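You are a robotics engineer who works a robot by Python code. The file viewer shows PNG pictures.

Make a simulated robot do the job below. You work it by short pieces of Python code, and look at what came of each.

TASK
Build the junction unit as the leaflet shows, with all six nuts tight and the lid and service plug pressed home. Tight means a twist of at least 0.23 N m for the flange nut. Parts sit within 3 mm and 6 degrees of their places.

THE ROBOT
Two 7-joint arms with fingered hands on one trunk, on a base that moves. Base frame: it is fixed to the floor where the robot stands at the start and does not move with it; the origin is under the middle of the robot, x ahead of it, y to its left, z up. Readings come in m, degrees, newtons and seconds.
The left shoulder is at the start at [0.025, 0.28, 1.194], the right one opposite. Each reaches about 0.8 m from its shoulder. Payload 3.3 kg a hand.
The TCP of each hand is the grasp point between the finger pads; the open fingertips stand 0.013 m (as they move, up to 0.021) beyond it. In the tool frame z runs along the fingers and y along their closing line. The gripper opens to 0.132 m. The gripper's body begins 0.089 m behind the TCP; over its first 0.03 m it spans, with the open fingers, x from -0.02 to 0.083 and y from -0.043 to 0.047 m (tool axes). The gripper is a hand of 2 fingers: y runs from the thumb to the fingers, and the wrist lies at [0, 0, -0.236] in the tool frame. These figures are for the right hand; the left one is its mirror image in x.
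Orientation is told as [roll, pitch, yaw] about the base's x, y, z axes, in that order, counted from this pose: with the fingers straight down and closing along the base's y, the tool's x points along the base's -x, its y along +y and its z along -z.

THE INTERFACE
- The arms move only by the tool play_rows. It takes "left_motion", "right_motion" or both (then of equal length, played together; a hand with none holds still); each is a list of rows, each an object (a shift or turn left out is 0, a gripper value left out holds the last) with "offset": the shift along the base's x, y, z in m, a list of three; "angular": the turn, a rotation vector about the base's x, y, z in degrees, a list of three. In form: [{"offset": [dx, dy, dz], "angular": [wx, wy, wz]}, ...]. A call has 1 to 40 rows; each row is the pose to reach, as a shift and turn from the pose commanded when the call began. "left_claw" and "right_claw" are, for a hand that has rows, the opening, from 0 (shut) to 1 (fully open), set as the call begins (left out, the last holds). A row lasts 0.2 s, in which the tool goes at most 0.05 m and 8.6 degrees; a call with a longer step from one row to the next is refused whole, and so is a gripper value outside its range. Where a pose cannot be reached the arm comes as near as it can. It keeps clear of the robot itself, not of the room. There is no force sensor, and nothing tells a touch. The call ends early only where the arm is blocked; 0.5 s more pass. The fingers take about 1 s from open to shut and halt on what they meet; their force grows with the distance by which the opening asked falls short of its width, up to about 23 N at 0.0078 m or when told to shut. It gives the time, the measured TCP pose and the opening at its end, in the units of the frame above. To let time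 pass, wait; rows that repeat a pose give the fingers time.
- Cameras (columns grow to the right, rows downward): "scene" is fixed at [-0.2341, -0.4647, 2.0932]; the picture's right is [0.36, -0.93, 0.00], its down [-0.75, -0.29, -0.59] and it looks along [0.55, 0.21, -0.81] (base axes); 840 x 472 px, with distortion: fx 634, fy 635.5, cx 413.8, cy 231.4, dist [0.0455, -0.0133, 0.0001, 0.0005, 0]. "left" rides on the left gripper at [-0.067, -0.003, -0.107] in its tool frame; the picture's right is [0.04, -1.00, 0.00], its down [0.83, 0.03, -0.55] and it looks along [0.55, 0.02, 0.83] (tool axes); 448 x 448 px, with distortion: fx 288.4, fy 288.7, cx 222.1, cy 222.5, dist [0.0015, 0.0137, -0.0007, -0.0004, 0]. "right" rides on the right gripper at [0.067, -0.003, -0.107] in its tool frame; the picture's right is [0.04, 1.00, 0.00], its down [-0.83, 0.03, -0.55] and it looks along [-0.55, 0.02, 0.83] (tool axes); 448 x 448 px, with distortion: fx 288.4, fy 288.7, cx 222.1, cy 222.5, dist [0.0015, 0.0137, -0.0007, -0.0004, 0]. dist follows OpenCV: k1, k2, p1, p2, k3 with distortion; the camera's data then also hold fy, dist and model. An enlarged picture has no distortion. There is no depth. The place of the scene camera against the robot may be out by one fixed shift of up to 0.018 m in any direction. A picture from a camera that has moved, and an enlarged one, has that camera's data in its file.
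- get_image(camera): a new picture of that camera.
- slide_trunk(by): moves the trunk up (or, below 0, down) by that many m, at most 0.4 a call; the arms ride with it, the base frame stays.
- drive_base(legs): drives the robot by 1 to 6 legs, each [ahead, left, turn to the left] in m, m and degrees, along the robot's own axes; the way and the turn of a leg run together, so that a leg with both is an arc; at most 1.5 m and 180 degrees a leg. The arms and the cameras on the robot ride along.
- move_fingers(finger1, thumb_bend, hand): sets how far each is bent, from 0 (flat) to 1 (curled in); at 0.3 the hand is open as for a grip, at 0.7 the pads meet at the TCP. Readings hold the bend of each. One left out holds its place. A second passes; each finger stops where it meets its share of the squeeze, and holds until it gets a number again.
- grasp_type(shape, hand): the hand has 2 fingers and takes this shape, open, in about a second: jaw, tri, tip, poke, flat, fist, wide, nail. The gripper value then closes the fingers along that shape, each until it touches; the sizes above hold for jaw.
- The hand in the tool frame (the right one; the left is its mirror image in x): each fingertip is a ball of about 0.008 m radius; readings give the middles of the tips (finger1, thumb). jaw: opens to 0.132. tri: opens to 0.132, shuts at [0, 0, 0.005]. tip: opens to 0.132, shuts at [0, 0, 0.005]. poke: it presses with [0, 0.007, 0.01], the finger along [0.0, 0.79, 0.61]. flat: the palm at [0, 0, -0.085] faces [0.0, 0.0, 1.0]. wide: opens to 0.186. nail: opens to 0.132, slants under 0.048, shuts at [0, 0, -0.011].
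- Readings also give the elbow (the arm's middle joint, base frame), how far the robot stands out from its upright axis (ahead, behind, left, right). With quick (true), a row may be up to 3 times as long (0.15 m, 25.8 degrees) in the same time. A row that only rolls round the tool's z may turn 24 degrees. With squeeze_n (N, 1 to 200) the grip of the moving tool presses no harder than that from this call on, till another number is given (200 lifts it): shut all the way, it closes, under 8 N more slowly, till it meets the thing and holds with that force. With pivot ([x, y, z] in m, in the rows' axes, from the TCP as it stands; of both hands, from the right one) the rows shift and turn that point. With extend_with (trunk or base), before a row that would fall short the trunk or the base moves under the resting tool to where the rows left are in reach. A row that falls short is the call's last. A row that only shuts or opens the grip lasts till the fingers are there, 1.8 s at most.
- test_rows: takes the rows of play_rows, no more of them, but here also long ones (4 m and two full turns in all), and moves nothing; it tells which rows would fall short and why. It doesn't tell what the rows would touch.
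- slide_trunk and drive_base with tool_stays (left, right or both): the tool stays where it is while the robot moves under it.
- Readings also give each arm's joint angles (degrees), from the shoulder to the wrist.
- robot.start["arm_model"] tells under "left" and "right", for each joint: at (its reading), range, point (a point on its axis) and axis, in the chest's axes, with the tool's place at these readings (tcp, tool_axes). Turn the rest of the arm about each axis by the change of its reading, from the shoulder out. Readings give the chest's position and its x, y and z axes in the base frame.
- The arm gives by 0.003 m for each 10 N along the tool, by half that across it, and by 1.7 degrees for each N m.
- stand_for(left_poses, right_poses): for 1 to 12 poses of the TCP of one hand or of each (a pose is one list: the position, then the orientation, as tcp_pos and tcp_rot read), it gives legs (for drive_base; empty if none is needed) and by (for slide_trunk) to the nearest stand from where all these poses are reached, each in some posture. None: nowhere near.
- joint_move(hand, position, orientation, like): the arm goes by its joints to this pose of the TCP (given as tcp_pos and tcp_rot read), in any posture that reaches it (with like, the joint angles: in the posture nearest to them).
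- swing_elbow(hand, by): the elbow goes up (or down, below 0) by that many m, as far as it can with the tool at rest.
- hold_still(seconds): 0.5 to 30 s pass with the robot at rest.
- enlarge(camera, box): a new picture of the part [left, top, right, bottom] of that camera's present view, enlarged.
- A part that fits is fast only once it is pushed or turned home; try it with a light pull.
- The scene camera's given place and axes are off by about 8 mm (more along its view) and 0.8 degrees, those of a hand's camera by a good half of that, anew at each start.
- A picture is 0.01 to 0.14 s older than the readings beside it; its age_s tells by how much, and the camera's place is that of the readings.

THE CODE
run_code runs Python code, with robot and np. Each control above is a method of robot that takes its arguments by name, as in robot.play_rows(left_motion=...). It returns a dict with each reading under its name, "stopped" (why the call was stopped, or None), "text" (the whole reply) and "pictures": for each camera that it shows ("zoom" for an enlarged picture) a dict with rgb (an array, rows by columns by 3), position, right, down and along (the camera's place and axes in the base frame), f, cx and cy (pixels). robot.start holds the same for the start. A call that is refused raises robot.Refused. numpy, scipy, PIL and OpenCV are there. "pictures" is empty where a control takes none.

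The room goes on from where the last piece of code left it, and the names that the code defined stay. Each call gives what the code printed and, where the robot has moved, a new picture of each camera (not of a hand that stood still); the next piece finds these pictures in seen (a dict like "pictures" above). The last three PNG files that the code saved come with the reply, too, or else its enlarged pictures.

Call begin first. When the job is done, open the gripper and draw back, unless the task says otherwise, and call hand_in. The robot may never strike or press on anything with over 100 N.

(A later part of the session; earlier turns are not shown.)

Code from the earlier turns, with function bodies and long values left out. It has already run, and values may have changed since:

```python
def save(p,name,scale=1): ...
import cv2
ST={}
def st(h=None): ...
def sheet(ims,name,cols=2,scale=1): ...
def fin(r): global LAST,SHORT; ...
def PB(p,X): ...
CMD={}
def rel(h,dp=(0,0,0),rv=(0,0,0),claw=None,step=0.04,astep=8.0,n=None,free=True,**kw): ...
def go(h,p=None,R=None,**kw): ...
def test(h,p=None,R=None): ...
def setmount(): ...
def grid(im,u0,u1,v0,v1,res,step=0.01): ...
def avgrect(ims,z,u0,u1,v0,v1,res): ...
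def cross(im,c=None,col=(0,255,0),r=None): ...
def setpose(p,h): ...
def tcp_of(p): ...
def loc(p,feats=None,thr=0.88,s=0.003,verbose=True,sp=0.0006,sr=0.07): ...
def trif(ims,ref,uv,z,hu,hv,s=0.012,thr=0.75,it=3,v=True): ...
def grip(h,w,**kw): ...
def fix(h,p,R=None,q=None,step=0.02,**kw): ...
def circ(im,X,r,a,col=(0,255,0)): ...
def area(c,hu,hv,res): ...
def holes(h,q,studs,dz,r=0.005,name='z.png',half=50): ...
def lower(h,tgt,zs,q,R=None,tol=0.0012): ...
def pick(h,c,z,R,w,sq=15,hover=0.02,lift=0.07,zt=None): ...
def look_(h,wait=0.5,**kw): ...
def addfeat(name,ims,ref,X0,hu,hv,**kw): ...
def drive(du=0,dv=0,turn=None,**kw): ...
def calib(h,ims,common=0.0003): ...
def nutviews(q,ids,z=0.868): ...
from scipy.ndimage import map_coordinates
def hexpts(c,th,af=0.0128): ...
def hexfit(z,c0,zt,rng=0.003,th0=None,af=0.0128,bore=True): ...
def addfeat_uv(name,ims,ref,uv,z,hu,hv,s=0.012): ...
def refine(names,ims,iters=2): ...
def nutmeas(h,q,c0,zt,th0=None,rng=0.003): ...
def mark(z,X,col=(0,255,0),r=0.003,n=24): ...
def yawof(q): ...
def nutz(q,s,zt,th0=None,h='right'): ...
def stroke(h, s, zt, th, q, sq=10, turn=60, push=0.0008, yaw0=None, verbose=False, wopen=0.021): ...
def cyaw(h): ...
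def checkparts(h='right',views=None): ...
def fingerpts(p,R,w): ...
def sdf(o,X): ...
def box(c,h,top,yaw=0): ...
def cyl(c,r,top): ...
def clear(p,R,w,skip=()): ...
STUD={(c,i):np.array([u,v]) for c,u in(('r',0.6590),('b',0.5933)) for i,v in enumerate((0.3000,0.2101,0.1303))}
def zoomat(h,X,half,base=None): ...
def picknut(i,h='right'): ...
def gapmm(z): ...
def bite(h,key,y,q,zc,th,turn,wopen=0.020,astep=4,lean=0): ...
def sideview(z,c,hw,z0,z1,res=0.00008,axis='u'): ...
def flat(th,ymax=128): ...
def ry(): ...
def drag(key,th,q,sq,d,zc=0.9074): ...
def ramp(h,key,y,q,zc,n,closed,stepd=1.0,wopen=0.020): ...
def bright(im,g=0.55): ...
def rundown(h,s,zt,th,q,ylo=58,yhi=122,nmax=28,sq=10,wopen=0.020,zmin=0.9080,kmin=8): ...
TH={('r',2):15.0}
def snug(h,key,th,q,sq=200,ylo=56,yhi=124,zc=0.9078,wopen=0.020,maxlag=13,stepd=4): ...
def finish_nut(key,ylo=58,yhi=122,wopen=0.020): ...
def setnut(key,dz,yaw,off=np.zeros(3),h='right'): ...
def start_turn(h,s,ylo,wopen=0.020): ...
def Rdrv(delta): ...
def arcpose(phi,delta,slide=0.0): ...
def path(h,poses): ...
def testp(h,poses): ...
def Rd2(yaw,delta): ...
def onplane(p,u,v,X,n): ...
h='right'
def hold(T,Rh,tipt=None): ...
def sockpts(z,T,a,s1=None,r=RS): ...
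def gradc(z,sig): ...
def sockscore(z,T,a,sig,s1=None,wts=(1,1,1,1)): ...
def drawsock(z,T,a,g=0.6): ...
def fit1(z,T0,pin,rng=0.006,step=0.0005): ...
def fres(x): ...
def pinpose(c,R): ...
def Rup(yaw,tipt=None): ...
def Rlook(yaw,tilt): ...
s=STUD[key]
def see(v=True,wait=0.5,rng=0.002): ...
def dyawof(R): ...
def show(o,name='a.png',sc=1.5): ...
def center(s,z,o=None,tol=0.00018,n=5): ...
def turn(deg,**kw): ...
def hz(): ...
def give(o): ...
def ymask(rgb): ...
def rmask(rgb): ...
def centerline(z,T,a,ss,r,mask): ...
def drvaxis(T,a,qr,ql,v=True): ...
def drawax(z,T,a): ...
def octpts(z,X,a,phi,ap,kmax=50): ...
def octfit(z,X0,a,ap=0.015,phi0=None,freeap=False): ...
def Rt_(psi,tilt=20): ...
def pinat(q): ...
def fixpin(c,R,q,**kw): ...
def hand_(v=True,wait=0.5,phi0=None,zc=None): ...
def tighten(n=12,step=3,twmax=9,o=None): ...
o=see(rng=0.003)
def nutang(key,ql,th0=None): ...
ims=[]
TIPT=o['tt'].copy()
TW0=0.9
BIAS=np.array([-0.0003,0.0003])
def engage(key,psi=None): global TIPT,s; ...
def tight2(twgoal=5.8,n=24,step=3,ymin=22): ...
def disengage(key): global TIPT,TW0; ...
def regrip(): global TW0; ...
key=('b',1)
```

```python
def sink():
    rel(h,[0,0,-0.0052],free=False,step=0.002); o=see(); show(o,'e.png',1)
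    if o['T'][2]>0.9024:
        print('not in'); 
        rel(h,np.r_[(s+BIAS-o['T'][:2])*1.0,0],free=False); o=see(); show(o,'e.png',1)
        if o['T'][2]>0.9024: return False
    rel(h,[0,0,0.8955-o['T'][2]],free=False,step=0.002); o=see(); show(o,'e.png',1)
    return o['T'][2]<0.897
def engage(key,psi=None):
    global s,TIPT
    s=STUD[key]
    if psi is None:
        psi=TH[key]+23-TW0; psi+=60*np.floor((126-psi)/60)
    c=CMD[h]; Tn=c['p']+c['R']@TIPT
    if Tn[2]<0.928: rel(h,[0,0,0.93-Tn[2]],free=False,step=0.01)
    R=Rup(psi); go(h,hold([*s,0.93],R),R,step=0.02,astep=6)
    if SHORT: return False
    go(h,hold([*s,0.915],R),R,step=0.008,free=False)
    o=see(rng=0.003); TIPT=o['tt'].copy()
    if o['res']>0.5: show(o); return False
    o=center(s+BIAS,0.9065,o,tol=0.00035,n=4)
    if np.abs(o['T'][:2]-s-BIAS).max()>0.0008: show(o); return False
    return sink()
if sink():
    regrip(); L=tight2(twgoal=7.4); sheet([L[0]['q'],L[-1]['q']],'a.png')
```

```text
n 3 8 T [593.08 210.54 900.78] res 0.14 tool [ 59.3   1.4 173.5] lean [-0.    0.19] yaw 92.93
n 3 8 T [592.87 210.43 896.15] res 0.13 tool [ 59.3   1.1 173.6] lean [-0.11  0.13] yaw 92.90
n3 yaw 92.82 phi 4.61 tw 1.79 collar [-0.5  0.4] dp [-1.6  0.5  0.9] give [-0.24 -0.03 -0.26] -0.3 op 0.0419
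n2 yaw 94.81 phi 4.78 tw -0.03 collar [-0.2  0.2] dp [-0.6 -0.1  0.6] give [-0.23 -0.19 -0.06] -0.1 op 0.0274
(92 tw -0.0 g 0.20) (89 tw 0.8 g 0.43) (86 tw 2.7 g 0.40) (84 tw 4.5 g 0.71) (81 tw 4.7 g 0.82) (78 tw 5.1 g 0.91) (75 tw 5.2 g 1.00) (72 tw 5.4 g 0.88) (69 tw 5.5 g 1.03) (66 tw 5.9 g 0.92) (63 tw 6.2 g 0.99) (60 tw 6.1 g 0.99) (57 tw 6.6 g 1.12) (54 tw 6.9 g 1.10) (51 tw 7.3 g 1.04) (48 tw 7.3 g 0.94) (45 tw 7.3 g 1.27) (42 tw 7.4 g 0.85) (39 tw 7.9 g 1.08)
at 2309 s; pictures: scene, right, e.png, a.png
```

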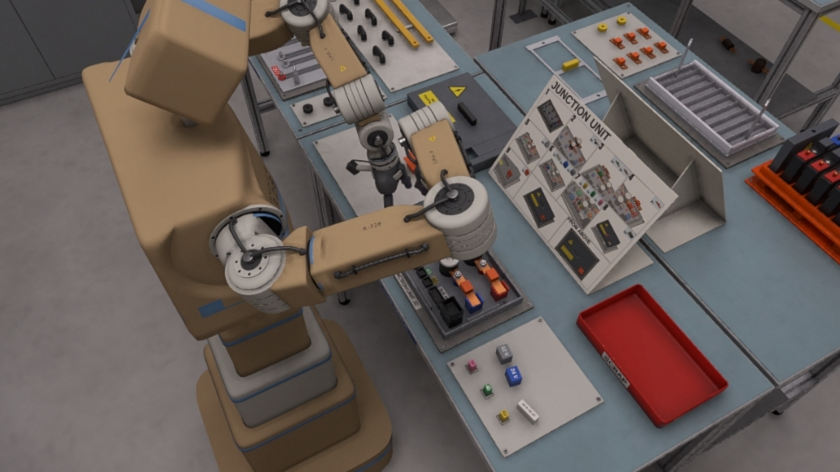

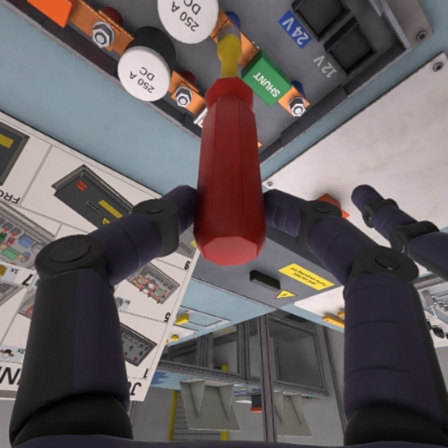

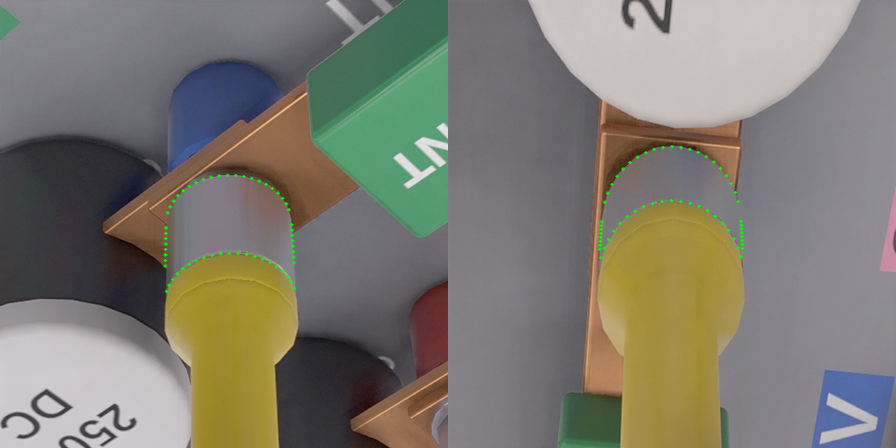

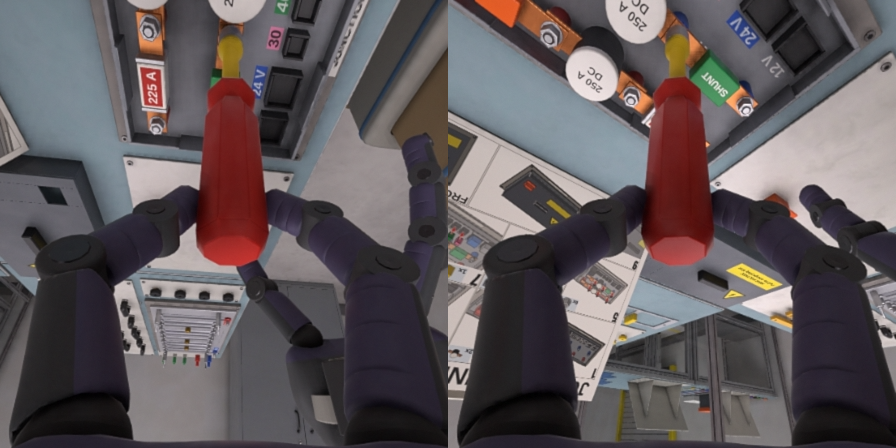

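```python
def disengage(key):
    global TW0,TIPT
    turn(6); turn(4.5); o=hand_(); TW0=o['tw']
    rel(h,[0,0,0.012],free=False,step=0.003); rel(h,[0,0,0.022],free=False,step=0.006)
    o=see(rng=0.003); TIPT=o['tt'].copy()
    th,c,im=nutang(key,o['ql']); print(key,'nut %.1f -> %.1f, turned %.1f'%(TH[key],th,(TH[key]-th)%60)); TH[key]=th; save(im,'n.png')
disengage(key)
key=('r',1)
if engage(key):
    regrip(); L=tight2(twgoal=7.0); disengage(key)
```

```text
n4 yaw 48.29 phi 4.86 tw 1.57 collar [-0.8  0.9] dp [-1.4  0.7  1. ] give [-0.15  0.36 -0.09] -0.03 op 0.0263
n 4 8 T [593.5  209.01 929.08] res 0.5 tool [ 61.2  -2.5 172.3] lean [-0.38  0.4 ] yaw 48.37
('b', 1) nut 12.1 -> 32.0, turned 40.1
n 4 9 T [660.46 211.67 913.16] res 0.09 tool [ 61.2  -4.7 173.9] lean [-0.66 -0.27] yaw 105.50
n 4 9 T [658.79 209.48 906.58] res 0.13 tool [ 61.3  -4.8 174.3] lean [-0.73 -0.24] yaw 105.53
n 4 8 T [658.76 210.19 906.84] res 0.13 tool [ 61.2  -4.8 174.4] lean [-0.75 -0.25] yaw 105.53
n 4 8 T [658.88 210.03 901.27] res 0.14 tool [ 60.8  -5.1 174.7] lean [-0.64 -0.47] yaw 105.49
n 4 8 T [658.77 210.53 896.1 ] res 0.17 tool [ 61.3  -4.4 174.6] lean [-0.58 -0.22] yaw 105.54
n4 yaw 105.54 phi 16.08 tw 0.54 collar [-0.2  0.2] dp [-0.4 -0.3  0.2] give [-0.06 -0.06  0.04] 0.02 op 0.0393
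n4 yaw 106.03 phi 16.44 tw 0.42 collar [-0.9 -0.1] dp [-0.5 -0.5 -0.2] give [-0.01  0.03 -0.01] 0.01 op 0.0249
(103 tw 0.1 g 0.32) BAD [0.6577 0.2108 0.9877] 0.0249

n2 yaw 113.55 phi 21.43 tw -2.11 collar [-1.1  0. ] dp [-0.9  0.1 -0.6] give [0.01 0.04 0.01] -0.06 op 0.025
n 4 9 T [659.35 211.1  928.15] res 0.11 tool [ 61.1  -1.7 173. ] lean [-0.38 -0.17] yaw 113.82
('r', 1) nut 23.9 -> 22.5, turned 1.4
at 2333 s; pictures: scene, right, e.png, n.png
```

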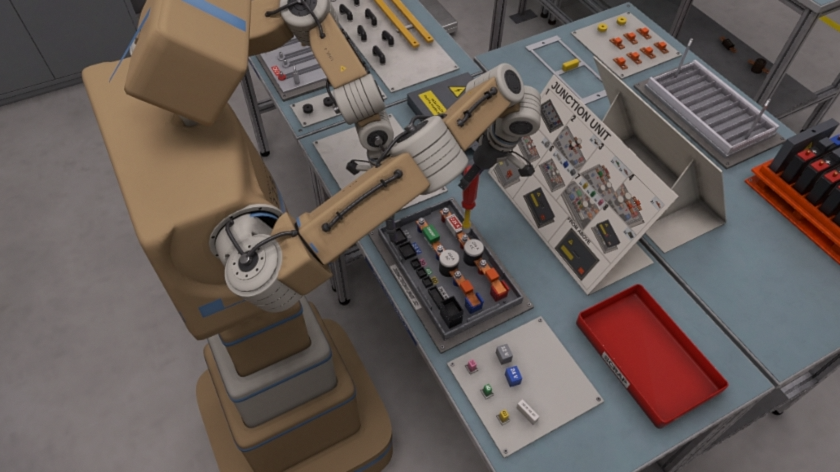

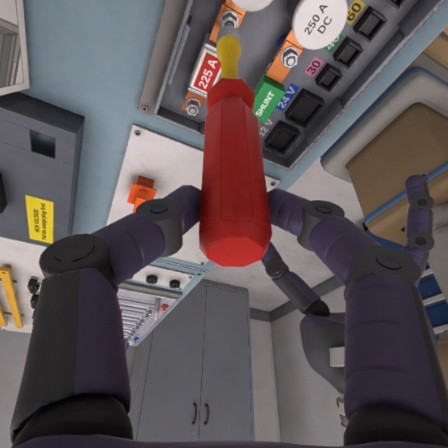

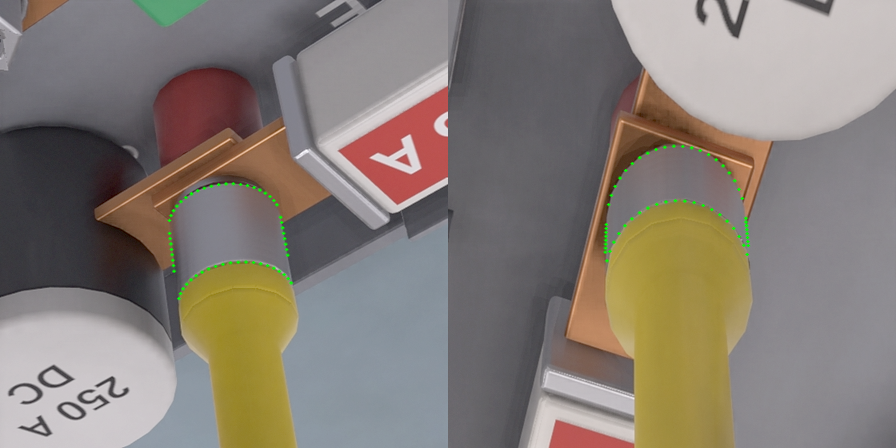

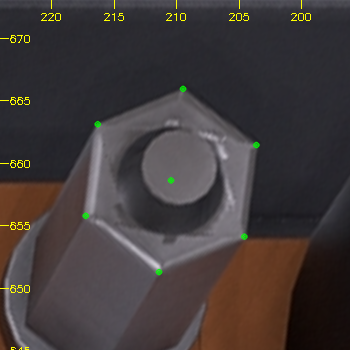

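```python
def tight2(twgoal=7.0,n=30,step=3,ymin=22):
    global TWL
    o=hand_(); tw0=o['tw']; L=[o]; op0=ST['right_opening']
    for k in range(n):
        turn(-step); o=hand_(phi0=o['phi']-step/2,v=False); L.append(o)
        print('(%.0f tw %.1f g %.2f)'%(dyawof(o['R']),o['tw']-tw0,o['g'][2]-L[0]['g'][2]),end=' ')
        bad=np.linalg.norm(o['X'][:2]-L[0]['X'][:2])>0.0022 or ST['right_opening']<op0-0.0017 or SHORT
        if bad: print('BAD',o['X'],ST['right_opening'])
        if o['tw']-tw0>twgoal or bad or dyawof(CMD[h]['R'])<ymin: break
    TWL=o['tw']-tw0; print(); return L
def disengage(key):
    global TW0,TIPT
    turn(float(np.clip(TWL*1.1+2,1,10.5))); o=hand_(); TW0=o['tw']
    rel(h,[0,0,0.012],free=False,step=0.003); rel(h,[0,0,0.022],free=False,step=0.006)
    o=see(rng=0.003); TIPT=o['tt'].copy()
    th,c,im=nutang(key,o['ql']); print(key,'nut %.1f -> %.1f, turned %.1f'%(TH[key],th,(TH[key]-th)%60)); TH[key]=th; save(im,'n.png')
TW0=0.3
if engage(key):
    regrip(); L=tight2(twgoal=7.0)
    if TWL<9: disengage(key)
```

```text
n 4 9 T [658.22 209.34 914.61] res 0.14 tool [ 60.9  -1.6 174. ] lean [ 0.06 -0.07] yaw 105.70
n 4 9 T [659.04 210.9  906.96] res 0.14 tool [ 61.   -1.6 173. ] lean [-0.03  0.09] yaw 105.72
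n 4 9 T [657.58 211.07 906.27] res 0.13 tool [ 61.   -1.6 173. ] lean [-0.05  0.04] yaw 105.72
n 4 9 T [658.91 209.89 906.55] res 0.14 tool [ 61.   -1.6 173. ] lean [0.01 0.08] yaw 105.78
n 4 9 T [658.93 209.86 906.58] res 0.15 tool [ 61.   -1.6 173. ] lean [0.02 0.07] yaw 105.77
n 4 9 T [659.23 210.2  900.96] res 0.08 tool [ 60.8  -1.1 173.4] lean [0.16 0.06] yaw 105.66
n 4 9 T [659.17 210.58 896.5 ] res 0.12 tool [ 61.2  -1.4 173.5] lean [-0.08  0.14] yaw 105.70
n4 yaw 105.69 phi 15.79 tw 0.10 collar [0.2 0.3] dp [-0.9  0.4 -0.4] give [-0.08 -0.06  0.36] 0.39 op 0.0414
n4 yaw 105.68 phi 15.50 tw -0.18 collar [-1.1  0.2] dp [-1.3  0.1 -0.4] give [-0.39  0.32  0.26] 0.29 op 0.0257
(103 tw 0.4 g -0.07) (100 tw 0.7 g 0.04) (97 tw 1.9 g 0.34) (94 tw 3.5 g 0.44) (91 tw 3.6 g 0.29) (88 tw 4.0 g 0.23) (85 tw 4.0 g 0.22) (82 tw 4.4 g 0.27) (79 tw 4.5 g 0.17) (76 tw 4.9 g 0.54) (73 tw 5.5 g 0.59) (70 tw 5.3 g 0.69) (67 tw 5.7 g 0.32) (64 tw 5.8 g 0.52) (61 tw 6.1 g 0.67) (58 tw 6.6 g 0.56) (55 tw 6.5 g 0.62) (52 tw 6.9 g 0.64) (49 tw 6.9 g 0.62) (46 tw 7.0 g 0.63) 
n2 yaw 55.35 phi 11.26 tw 0.91 collar [-0.8  0.9] dp [-1.   0.9 -0.6] give [-0.02  0.17  0.19] 0.35 op 0.0252
n 3 8 T [663.25 208.31 928.48] res 0.1 tool [ 60.7  -5.5 173.6] lean [-1.61  0.59] yaw 55.45
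('r', 1) nut 22.5 -> 37.1, turned 45.5
at 2376 s; pictures: scene, right, e.png, n.png
```

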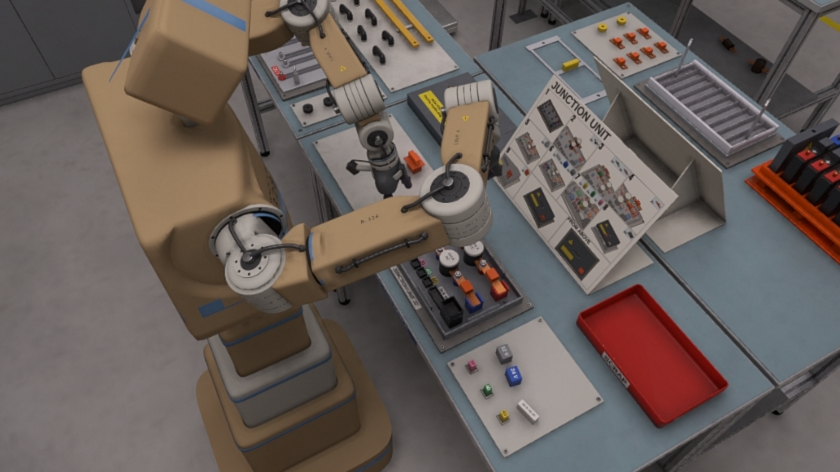

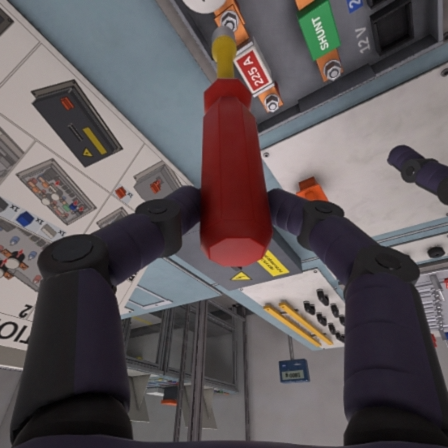

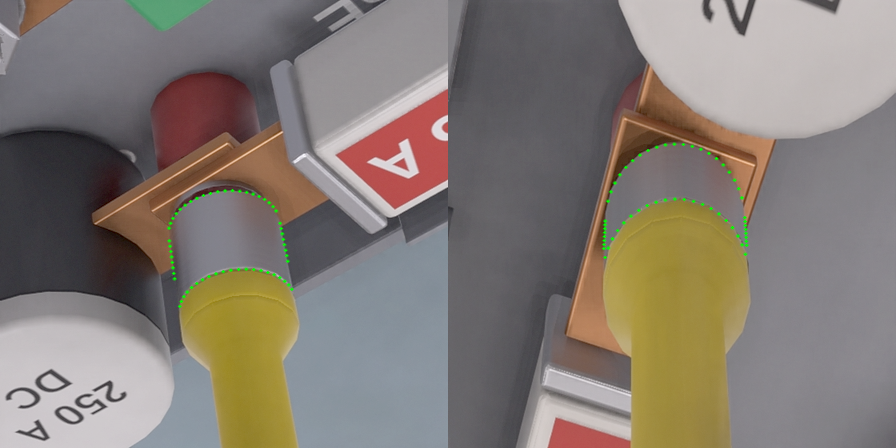

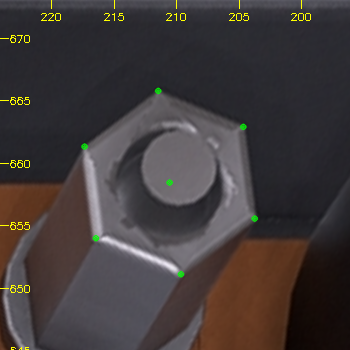

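```python
for key in [('r',2),('b',2)]:
    if not engage(key): print('failed',key); break
    regrip(); L=tight2(twgoal=7.0)
    if TWL>9: break
    disengage(key)
```

```text
n 6 8 T [658.41 130.75 916.2 ] res 0.2 tool [ 60.6  -5.6 173.8] lean [0.04 0.  ] yaw 74.08
n 6 8 T [658.11 129.65 905.43] res 0.2 tool [ 60.6  -5.6 173.9] lean [0.01 0.04] yaw 74.05
n 6 8 T [658.73 130.3  906.49] res 0.14 tool [ 60.5  -5.6 173.6] lean [-0.   -0.04] yaw 74.04
n 5 8 T [658.97 130.53 901.28] res 0.1 tool [ 60.7  -5.3 173.7] lean [ 0.1  -0.02] yaw 74.01
n 6 8 T [658.98 130.79 895.33] res 0.22 tool [ 60.6  -5.4 173.8] lean [0.07 0.04] yaw 74.04
n6 yaw 74.06 phi 29.30 tw 0.24 collar [0.1 0.2] dp [-0.3 -0.6  0.7] give [-0.06  0.08  0.34] 0.37 op 0.0394
n6 yaw 74.03 phi 29.22 tw 0.19 collar [-0.6  0.1] dp [-1.3 -0.3 -0.9] give [0.02 0.38 0.07] -0.02 op 0.0245
(71 tw -0.1 g 0.05) (68 tw -0.0 g 0.04) (65 tw 1.3 g 0.30) (63 tw 3.2 g 0.73) (60 tw 5.2 g 0.92) (57 tw 6.0 g 1.05) (54 tw 6.3 g 0.70) (51 tw 6.6 g 1.01) (48 tw 6.9 g 0.79) (45 tw 7.2 g 0.95) 
n6 yaw 53.77 phi 10.67 tw 1.90 collar [0.1 1.3] dp [-0.9  1.  -0. ] give [ 0.04  0.28 -0.11] -0.07 op 0.0242
n 6 8 T [661.84 127.76 926.36] res 0.56 tool [ 63.3  -4.6 176.4] lean [-0.77  1.05] yaw 53.75
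('r', 2) nut 51.3 -> 37.0, turned 14.3
n 5 8 T [590.88 127.47 914.18] res 0.27 tool [ 66.4  -4.8 176.7] lean [0.31 0.88] yaw 73.78
n 6 8 T [593.1  128.78 905.64] res 0.67 tool [ 68.4  -5.  177.1] lean [0.43 1.36] yaw 73.82
n 6 8 T [592.52 132.34 908.13] res 0.26 tool [ 66.6  -4.2 176.3] lean [0.51 0.89] yaw 73.80
n 6 8 T [592.91 130.94 905.55] res 0.78 tool [ 67.5  -4.2 176.6] lean [0.52 1.13] yaw 73.81
n 6 8 T [592.85 130.13 905.99] res 1.25 tool [ 67.8  -4.  176.8] lean [0.57 1.09] yaw 73.82
n 6 8 T [593.41 130.19 901.21] res 0.8 tool [ 67.9  -4.5 177.1] lean [0.5  1.24] yaw 73.78
n 5 8 T [593.46 130.41 900.01] res 0.72 tool [ 67.7  -3.7 175.7] lean [0.6 1.1] yaw 73.84
failed ('b', 2)
at 2416 s; pictures: scene, right, n.png, e.png
```

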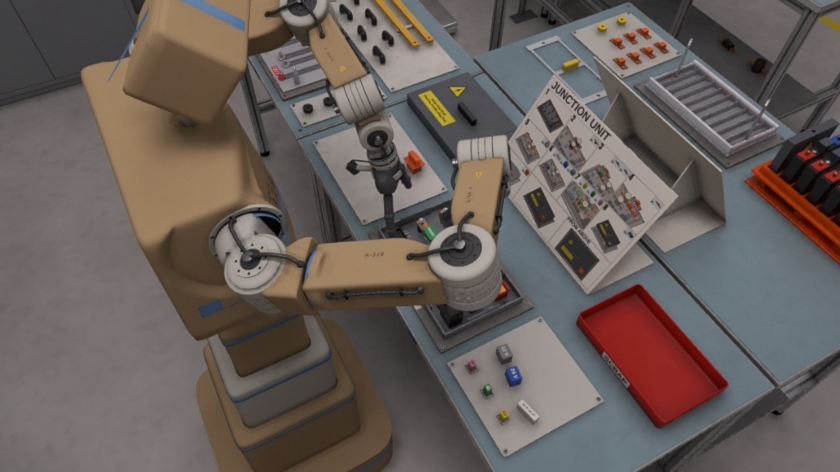

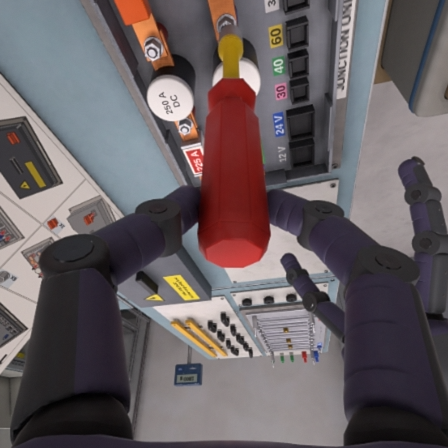

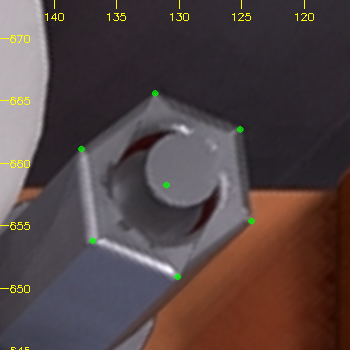

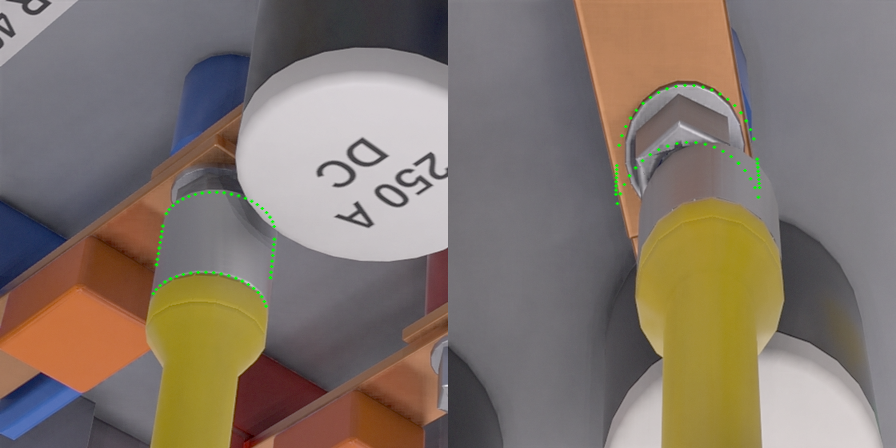

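```python
rel(h,[0,0,0.025],free=False,step=0.006)
_ss=sockscore
def sockscore(z,T,a,sig,s1=None,wts=(1,0.5,1,1)):
    P,N=sockpts(z,T,a,s1)
    if 'ym' not in z: z['ym']=cv2.GaussianBlur(ymask(z['rgb']),(0,0),1.5)
    p=P[1]; n=N[1]; up=PB(z,T+a*0.03)-PB(z,T); n=n*np.sign(n@up)[:,None]
    f=lambda q_: map_coordinates(z['ym'],[q_[:,1],q_[:,0]],order=1)
    return _ss(z,T,a,sig,s1,wts)+1.5*(f(p+n*9)-f(p-n*5)).mean()
TIPT=np.array([0.061,-0.003,0.1738])
o=see(rng=0.006); show(o); TIPT=o['tt'].copy(); o_=hand_(); print(np.linalg.norm(TIPT-[0,0,0.005]))
```

```text
n 5 8 T [590.85 135.57 926.53] res 0.04 tool [ 61.   -0.4 174. ] lean [ 1.16 -0.77] yaw 73.81
n5 yaw 73.74 phi 26.12 tw -2.62 collar [-2.4 -2.7] dp [-1.8  0.1  1.9] give [-0.07 -0.07 -0.12] -0.06 op 0.0249
0.17962211371784004
at 2418 s; pictures: scene, right, a.png
```

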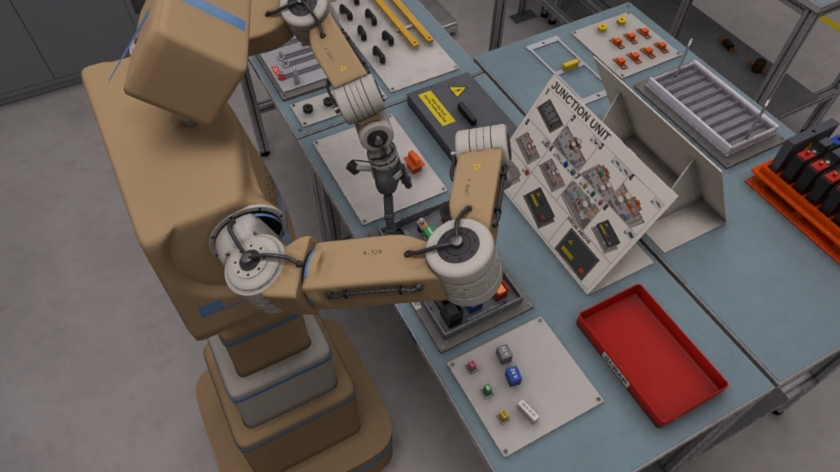

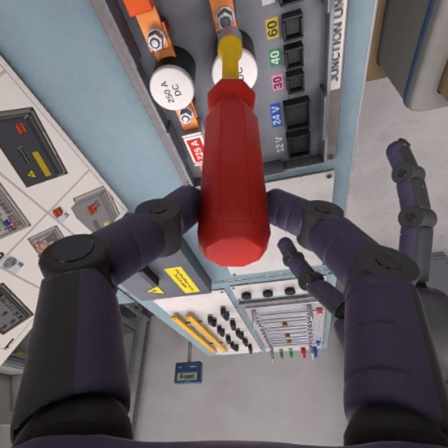

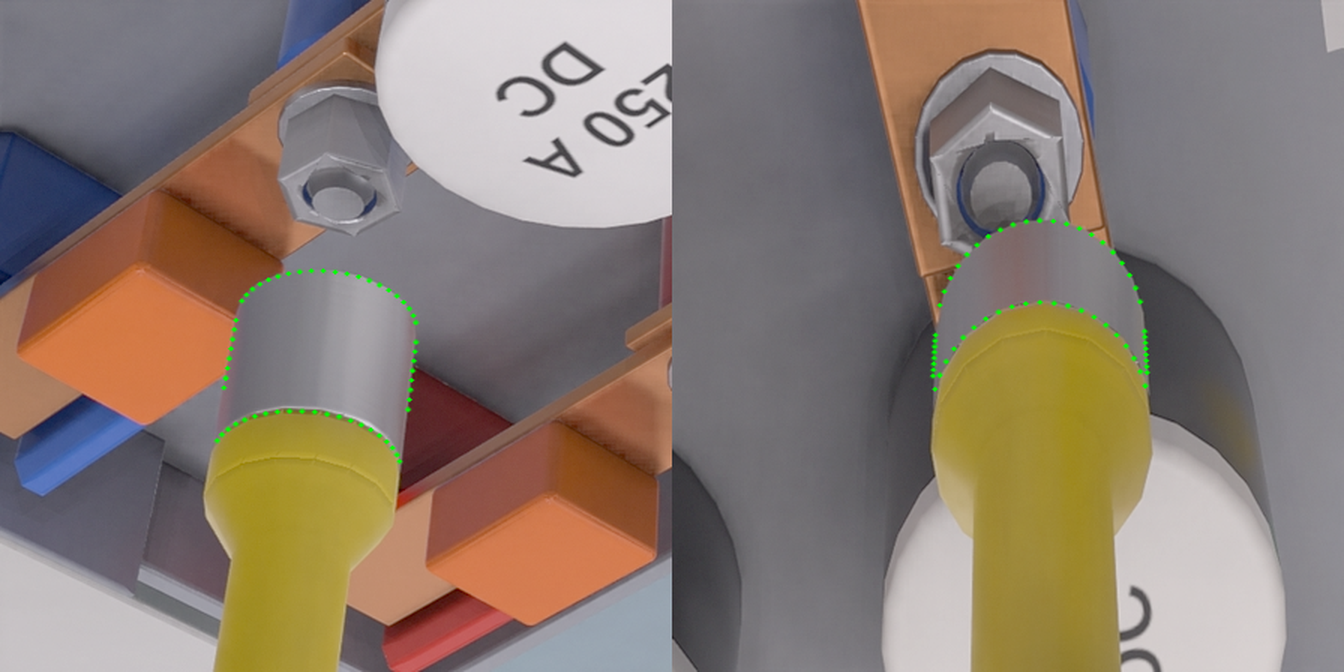

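```python
TW0=1.2
def engage(key,psi=None):
    global s,TIPT
    s=STUD[key]
    if psi is None:
        psi=TH[key]+23-TW0; psi+=60*np.floor((126-psi)/60)
    c=CMD[h]; Tn=c['p']+c['R']@TIPT
    if Tn[2]<0.928: rel(h,[0,0,0.93-Tn[2]],free=False,step=0.01)
    R=Rup(psi); go(h,hold([*s,0.93],R),R,step=0.02,astep=6)
    if SHORT: return False
    go(h,hold([*s,0.917],R),R,step=0.008,free=False)
    o=see(rng=0.004)
    ok=lambda o: o['res']<0.5 and abs(np.linalg.norm(o['tt']-[0,0,0.005])-0.1798)<0.0022
    if not ok(o): show(o); return False
    TIPT=o['tt'].copy()
    o=center(s+BIAS,0.9065,o,tol=0.00035,n=4)
    if np.abs(o['T'][:2]-s-BIAS).max()>0.0008 or not ok(o): show(o); return False
    return sink()
key=('b',2)
if engage(key):
    regrip(); L=tight2(twgoal=7.0)
    if TWL<9: disengage(key)
```

```text
n 5 8 T [592.47 130.49 917.24] res 0.14 tool [ 60.9  -0.3 173.8] lean [ 0.02 -0.12] yaw 74.35
n 6 8 T [593.34 130.63 907.28] res 0.12 tool [ 61.   -0.3 173.7] lean [ 0.06 -0.1 ] yaw 74.30
n 5 8 T [593.1  131.03 902.33] res 0.14 tool [ 61.   -0.3 173.7] lean [ 0.06 -0.08] yaw 74.32
n 6 8 T [592.82 131.05 895.93] res 0.11 tool [ 61.2  -0.3 173.7] lean [ 0.08 -0.01] yaw 74.28
n6 yaw 74.30 phi 30.46 tw 1.16 collar [-0.2  0.3] dp [-0.5  0.4  0.7] give [ 0.12 -0.04 -0.02] -0.04 op 0.0416
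n5 yaw 75.23 phi 29.95 tw -0.28 collar [-0.   0.2] dp [-0.6  0.4  0.7] give [ 0.1   0.1  -0.26] -0.17 op 0.0254
(73 tw 0.4 g 0.60) (70 tw 0.4 g 0.62) (67 tw 2.4 g 0.97) (64 tw 4.5 g 1.01) (61 tw 5.5 g 1.24) (58 tw 5.7 g 1.03) (56 tw 6.0 g 1.33) (52 tw 6.3 g 0.97) (50 tw 6.3 g 1.29) (46 tw 7.0 g 1.27) (43 tw 6.8 g 1.25) (41 tw 7.2 g 1.37) 
n5 yaw 49.27 phi 5.21 tw 0.94 collar [-0.   0.7] dp [-0.4  1.4  0.6] give [ 0.1   0.36 -0.11] 0.06 op 0.0252
n 5 8 T [592.43 130.99 928.34] res 0.12 tool [ 60.8  -0.8 173.9] lean [ 0.08 -0.05] yaw 49.28
('b', 2) nut 52.5 -> 33.9, turned 18.6
at 2449 s; pictures: scene, right, e.png, n.png
```

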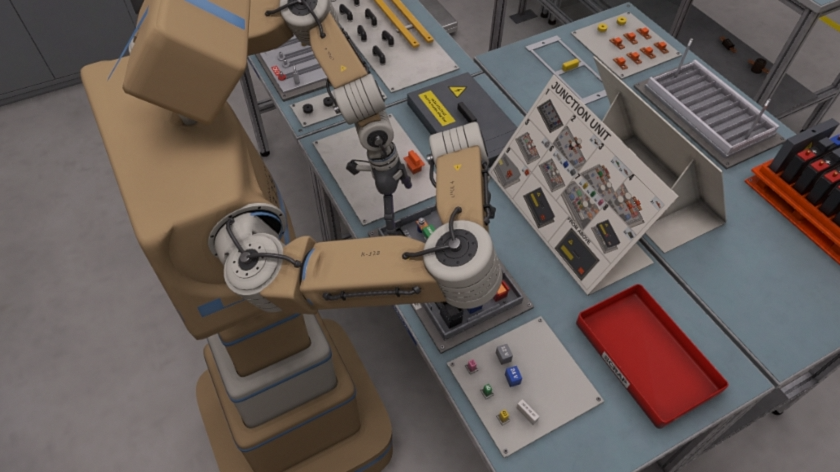

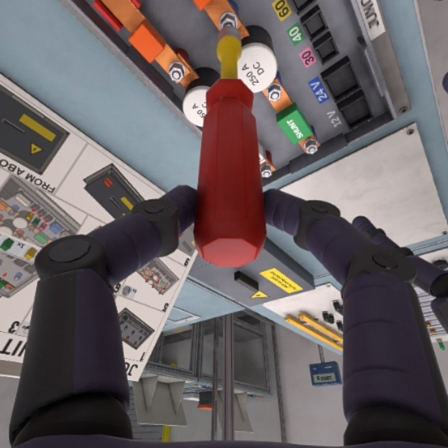

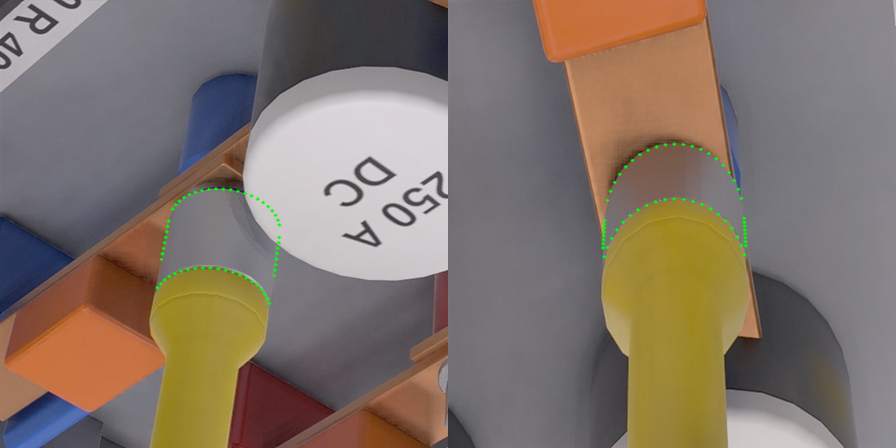

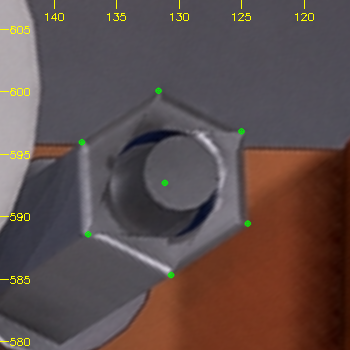

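```python
R=Rup(90); go(h,hold([0.60,0.17,0.95],R),R,step=0.015,astep=6)
drive(0,0.10); st()
for k in [('b',0),('r',0)]:
    print(k,[test(h,hold([*STUD[k],0.91],Rup(y)),Rup(y))[:5] for y in [30,40,60,90,122]])
ql=look_('left')
```

```text
base [0.1641 0.4231] -0.3
left B [0.5237 0.3639 1.0178] [ -0.1  11.7 139.8] open 0.1316 q [106.4, -15.4, -108.1, 85.9, -63.2, 6.2, 63.1] elb [0.4529 0.6017 1.3816]
right B [0.6012 0.2644 1.1355] [  0.4 -19.9  90. ] open 0.0252 q [113.8, 28.5, -102.1, 88.5, -71.1, 30.0, -24.3] elb [0.4371 0.0307 1.4147]
 base [0.1641 0.4231] -0.3 chest z 1.311 t 2452.1 stopped None
('b', 0) ['every', 'every', 'every', 'every', 'every']
('r', 0) ['every', 'every', 'every', 'every', 'every']
loc 5 maxerr 0.08 tcp [0.5239 0.3672 1.0179] [ -0.12  11.81 139.98] vs cmd mm [0.3 3.3 0.1]
at 2453 s; pictures: scene, right, left
```

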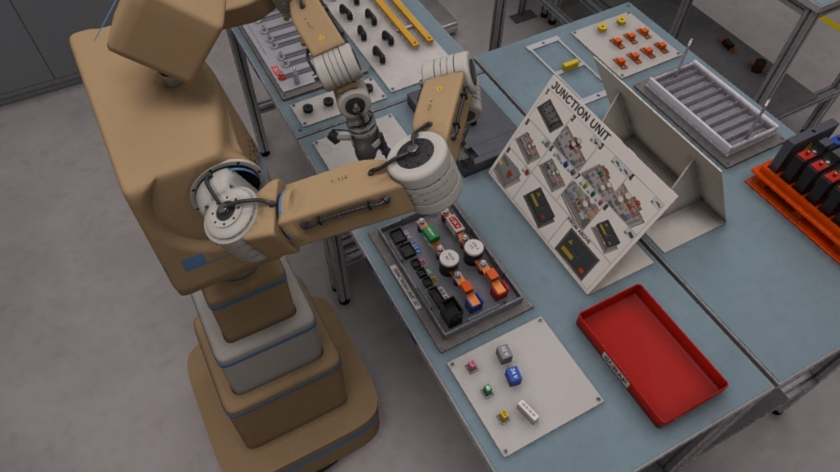

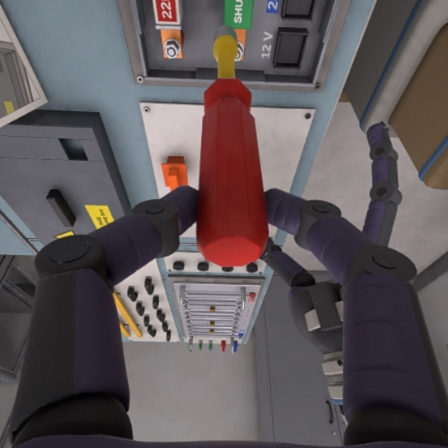

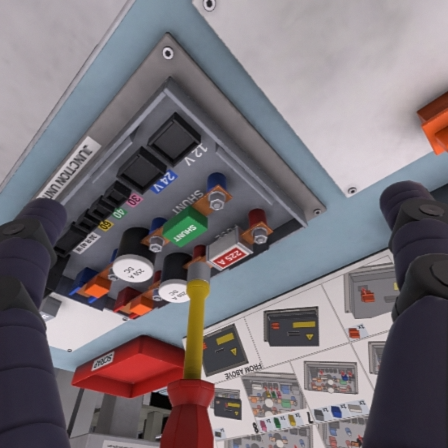

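```python
o=see(rng=0.007); show(o,'b.png',1); TIPT=o['tt'].copy()
key=('b',0)
if o['res']<0.5 and engage(key):
    regrip(); L=tight2(twgoal=7.0)
    if TWL<9: disengage(key)
```

```text
n 1 5 T [605.05 268.63 951.69] res 0.04 tool [ 60.7  -4.1 173.3] lean [-1.12  0.21] yaw 90.00
n 1 6 T [595.06 301.24 916.78] res 0.19 tool [ 60.8  -4.5 174.1] lean [-0.35 -0.23] yaw 121.13
n 1 6 T [592.36 300.86 906.63] res 0.12 tool [ 60.9  -4.6 173. ] lean [-0.35 -0.06] yaw 121.10
n 1 5 T [593.39 300.4  906.82] res 0.14 tool [ 60.8  -4.6 173.4] lean [-0.35 -0.15] yaw 121.08
n 1 6 T [592.45 300.71 906.06] res 0.11 tool [ 60.8  -4.3 173.8] lean [-0.23 -0.13] yaw 121.08
n 1 5 T [593.57 300.16 906.16] res 0.18 tool [ 60.9  -4.3 175.1] lean [-0.14 -0.25] yaw 121.06
n 1 5 T [593.   299.99 900.75] res 0.14 tool [ 60.1  -4.7 174.5] lean [ 0.09 -0.16] yaw 121.00
n 1 6 T [592.97 299.98 895.66] res 0.09 tool [ 60.6  -5.4 172.5] lean [-0.42  0.14] yaw 121.12
n1 yaw 121.01 phi 31.85 tw 0.84 collar [-0.4  0.2] dp [-1.   3.  -0.2] give [-0.47 -0.11 -0.11] -0.11 op 0.0393
n1 yaw 121.90 phi 31.82 tw -0.08 collar [-0.8 -0.2] dp [-0.4  2.2  0.4] give [-0.26 -0.15 -0.07] -0.02 op 0.0243
(119 tw -0.0 g -0.02) (116 tw 0.9 g 0.02) (113 tw 2.5 g 0.36) (110 tw 2.7 g 0.28) (107 tw 2.6 g 0.44) (104 tw 3.1 g 0.49) (101 tw 3.6 g 0.32) (98 tw 3.8 g 0.50) (95 tw 4.0 g 0.34) (93 tw 4.0 g 0.83) (90 tw 4.1 g 0.74) (87 tw 4.7 g 0.66) (84 tw 4.5 g 0.77) (81 tw 5.1 g 0.77) (78 tw 5.3 g 0.99) (75 tw 5.4 g 0.73) (72 tw 5.6 g 0.81) (69 tw 5.9 g 0.72) (66 tw 6.4 g 0.92) (63 tw 6.6 g 0.71) (60 tw 6.8 g 0.96) (57 tw 7.0 g 0.86) 
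n0 yaw 65.79 phi 22.54 tw 1.75 collar [-0.3  2.1] dp [-0.   3.7  0.5] give [-0.18 -0.15  0.13] 0.11 op 0.0249
n 0 4 T [593.04 299.81 927.94] res 0.87 tool [ 63.8  -1.  175.1] lean [-0.44  0.36] yaw 65.68
('b', 0) nut 38.8 -> 47.5, turned 51.3
at 2499 s; pictures: scene, right, b.png, e.png, n.png
```

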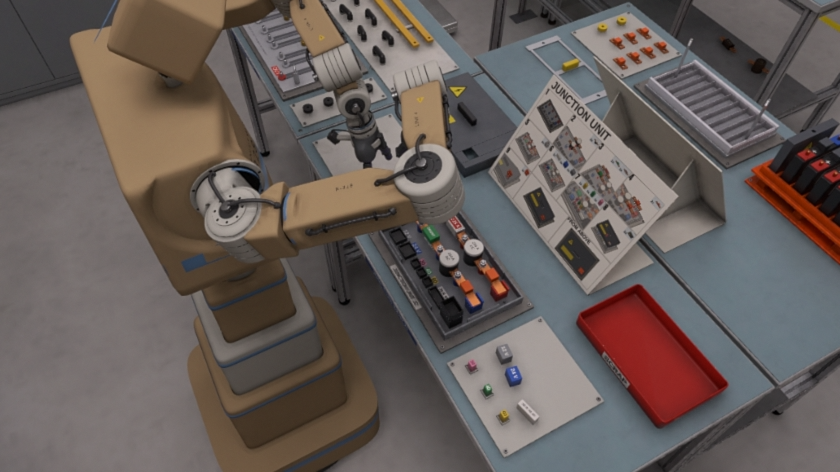

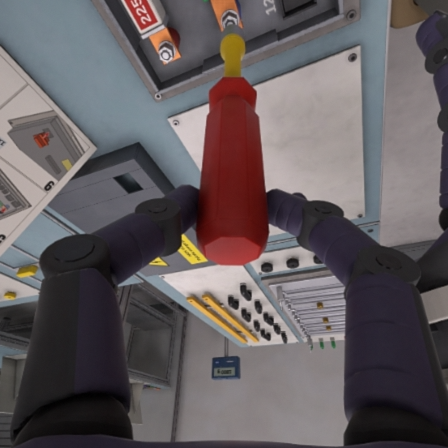

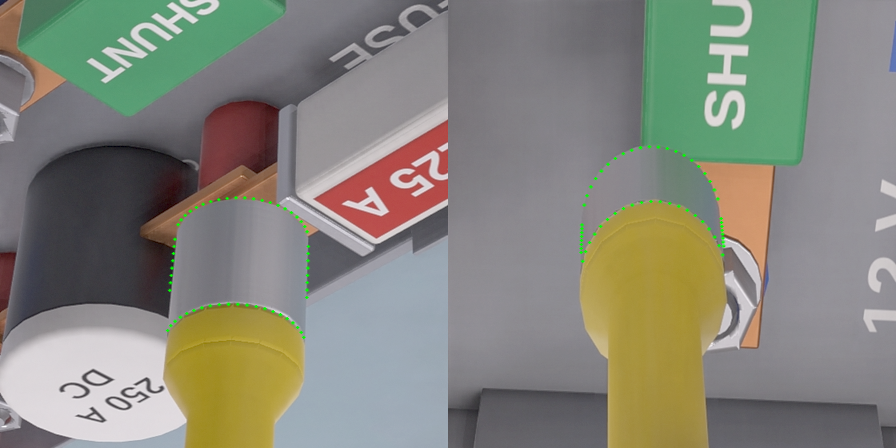

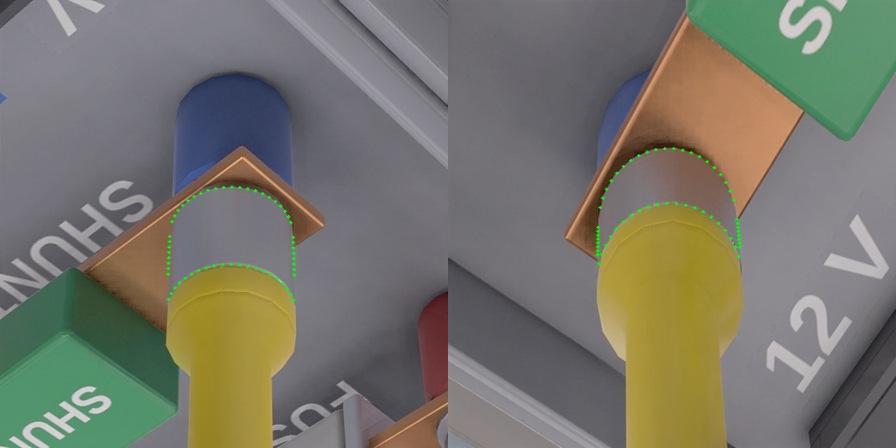

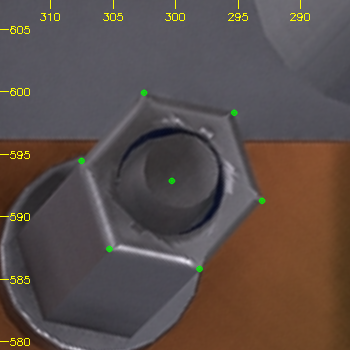

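```python
TIPT=np.array([0.061,-0.001,0.1737]); TW0=1.3
key=('r',0)
if engage(key):
    regrip(); L=tight2(twgoal=7.4)
    if TWL<9: disengage(key)
```

```text
n 2 5 T [657.   299.04 916.93] res 0.09 tool [ 61.6   2.  173.9] lean [0.7 0.8] yaw 120.53
n 2 6 T [659.96 300.57 907.51] res 0.11 tool [ 61.6   0.5 174. ] lean [0.21 0.6 ] yaw 120.52
n 2 6 T [658.46 300.1  905.89] res 0.0 tool [ 61.6   0.4 173.6] lean [0.16 0.55] yaw 120.45
n 2 6 T [658.85 299.99 900.91] res 0.24 tool [ 61.9   0.5 175.2] lean [0.24 0.57] yaw 120.46
n 2 6 T [658.92 299.86 895.09] res 0.11 tool [ 61.7   0.3 173.7] lean [0.16 0.55] yaw 120.58
n2 yaw 120.41 phi 31.66 tw 1.25 collar [0.6 0.1] dp [0.3 0.8 1. ] give [-0.42 -0.07 -0.32] -0.09 op 0.041
n2 yaw 122.06 phi 31.84 tw -0.22 collar [-0.3 -0.3] dp [-0.   1.5  0.6] give [-0.58 -0.2   0.08] -0.07 op 0.0254
(119 tw 0.2 g 0.07) (116 tw 0.9 g 0.21) (113 tw 1.9 g 0.21) (110 tw 2.0 g 0.29) (107 tw 2.5 g 0.37) (104 tw 2.6 g 0.38) (101 tw 3.0 g 0.41) (98 tw 3.4 g 0.38) (96 tw 3.2 g 0.61) (93 tw 3.4 g 0.53) BAD [0.6583 0.3025 0.9877] 0.0252

n1 yaw 97.72 phi 8.35 tw 0.63 collar [-0.5  0.3] dp [0.3 2.  0.7] give [-0.36 -0.29  0.03] 0.05 op 0.0252
n 1 4 T [659.63 300.54 927.54] res 0.29 tool [ 61.6   0.  172.8] lean [-0.32 -0.2 ] yaw 97.70
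('r', 0) nut 39.0 -> 19.1, turned 19.9
at 2530 s; pictures: scene, right, e.png, n.png
```

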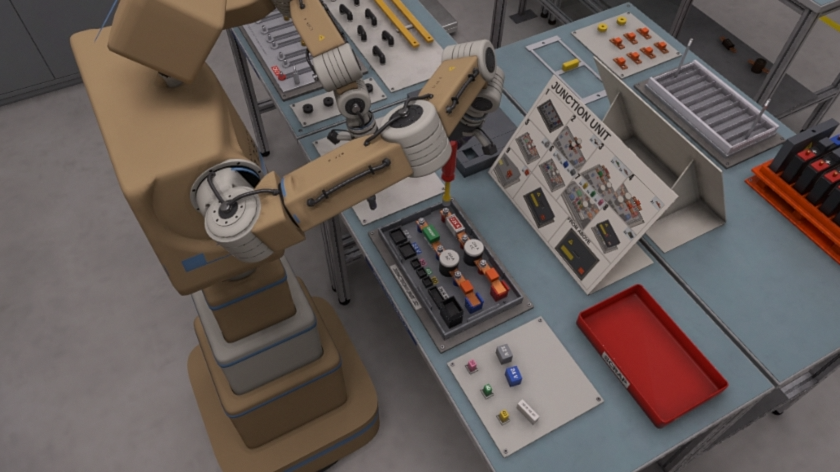

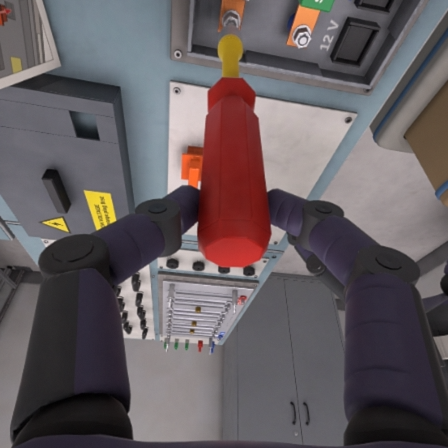

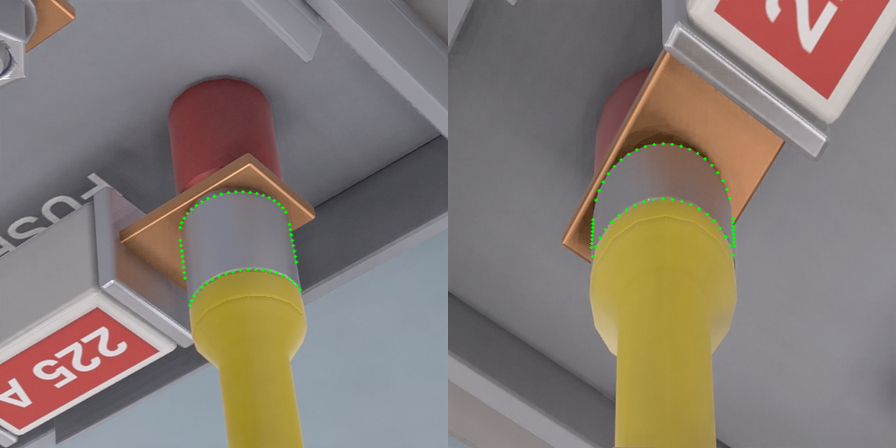

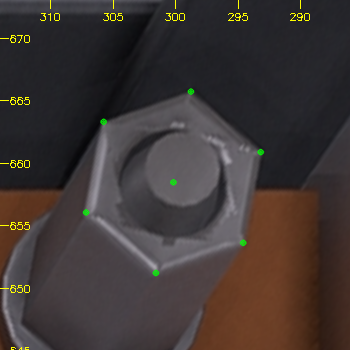

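```python
def tight2(twgoal=7.0,n=30,step=3,ymin=22):
    global TWL
    o=hand_(); tw0=o['tw']; L=[o]; op0=ST['right_opening']; tl=lambda o:o['R'].T@(o['X']-o['t'])
    for k in range(n):
        turn(-step); o=hand_(phi0=o['phi']-step/2,v=False); L.append(o)
        print('(%.0f tw %.1f g %.2f)'%(dyawof(o['R']),o['tw']-tw0,o['g'][2]-L[0]['g'][2]),end=' ')
        bad=np.linalg.norm(tl(o)-tl(L[0]))>0.003 or ST['right_opening']<op0-0.0017 or SHORT
        if bad: print('BAD',tl(o)-tl(L[0]),ST['right_opening'])
        if o['tw']-tw0>twgoal or bad or dyawof(CMD[h]['R'])<ymin: break
    TWL=o['tw']-tw0; print(); return L
if engage(key):
    regrip(); L=tight2(twgoal=7.2)
    if TWL<9: disengage(key)
```

```text
n 1 6 T [659.2 300.1 916.8] res 0.07 tool [ 61.4   0.  172.4] lean [-0.03  0.11] yaw 101.13
n 1 6 T [658.57 300.43 906.17] res 0.13 tool [ 61.3   0.1 172.9] lean [-0.02  0.07] yaw 101.14
n 1 6 T [658.09 300.91 903.3 ] res 0.12 tool [ 60.4   0.1 172.6] lean [-0.01 -0.27] yaw 101.08
not in
n 1 5 T [657.93 300.98 903.47] res 0.03 tool [ 59.5   0.6 171.4] lean [ 0.31 -0.3 ] yaw 101.17
at 2536 s; pictures: scene, right, e.png
```

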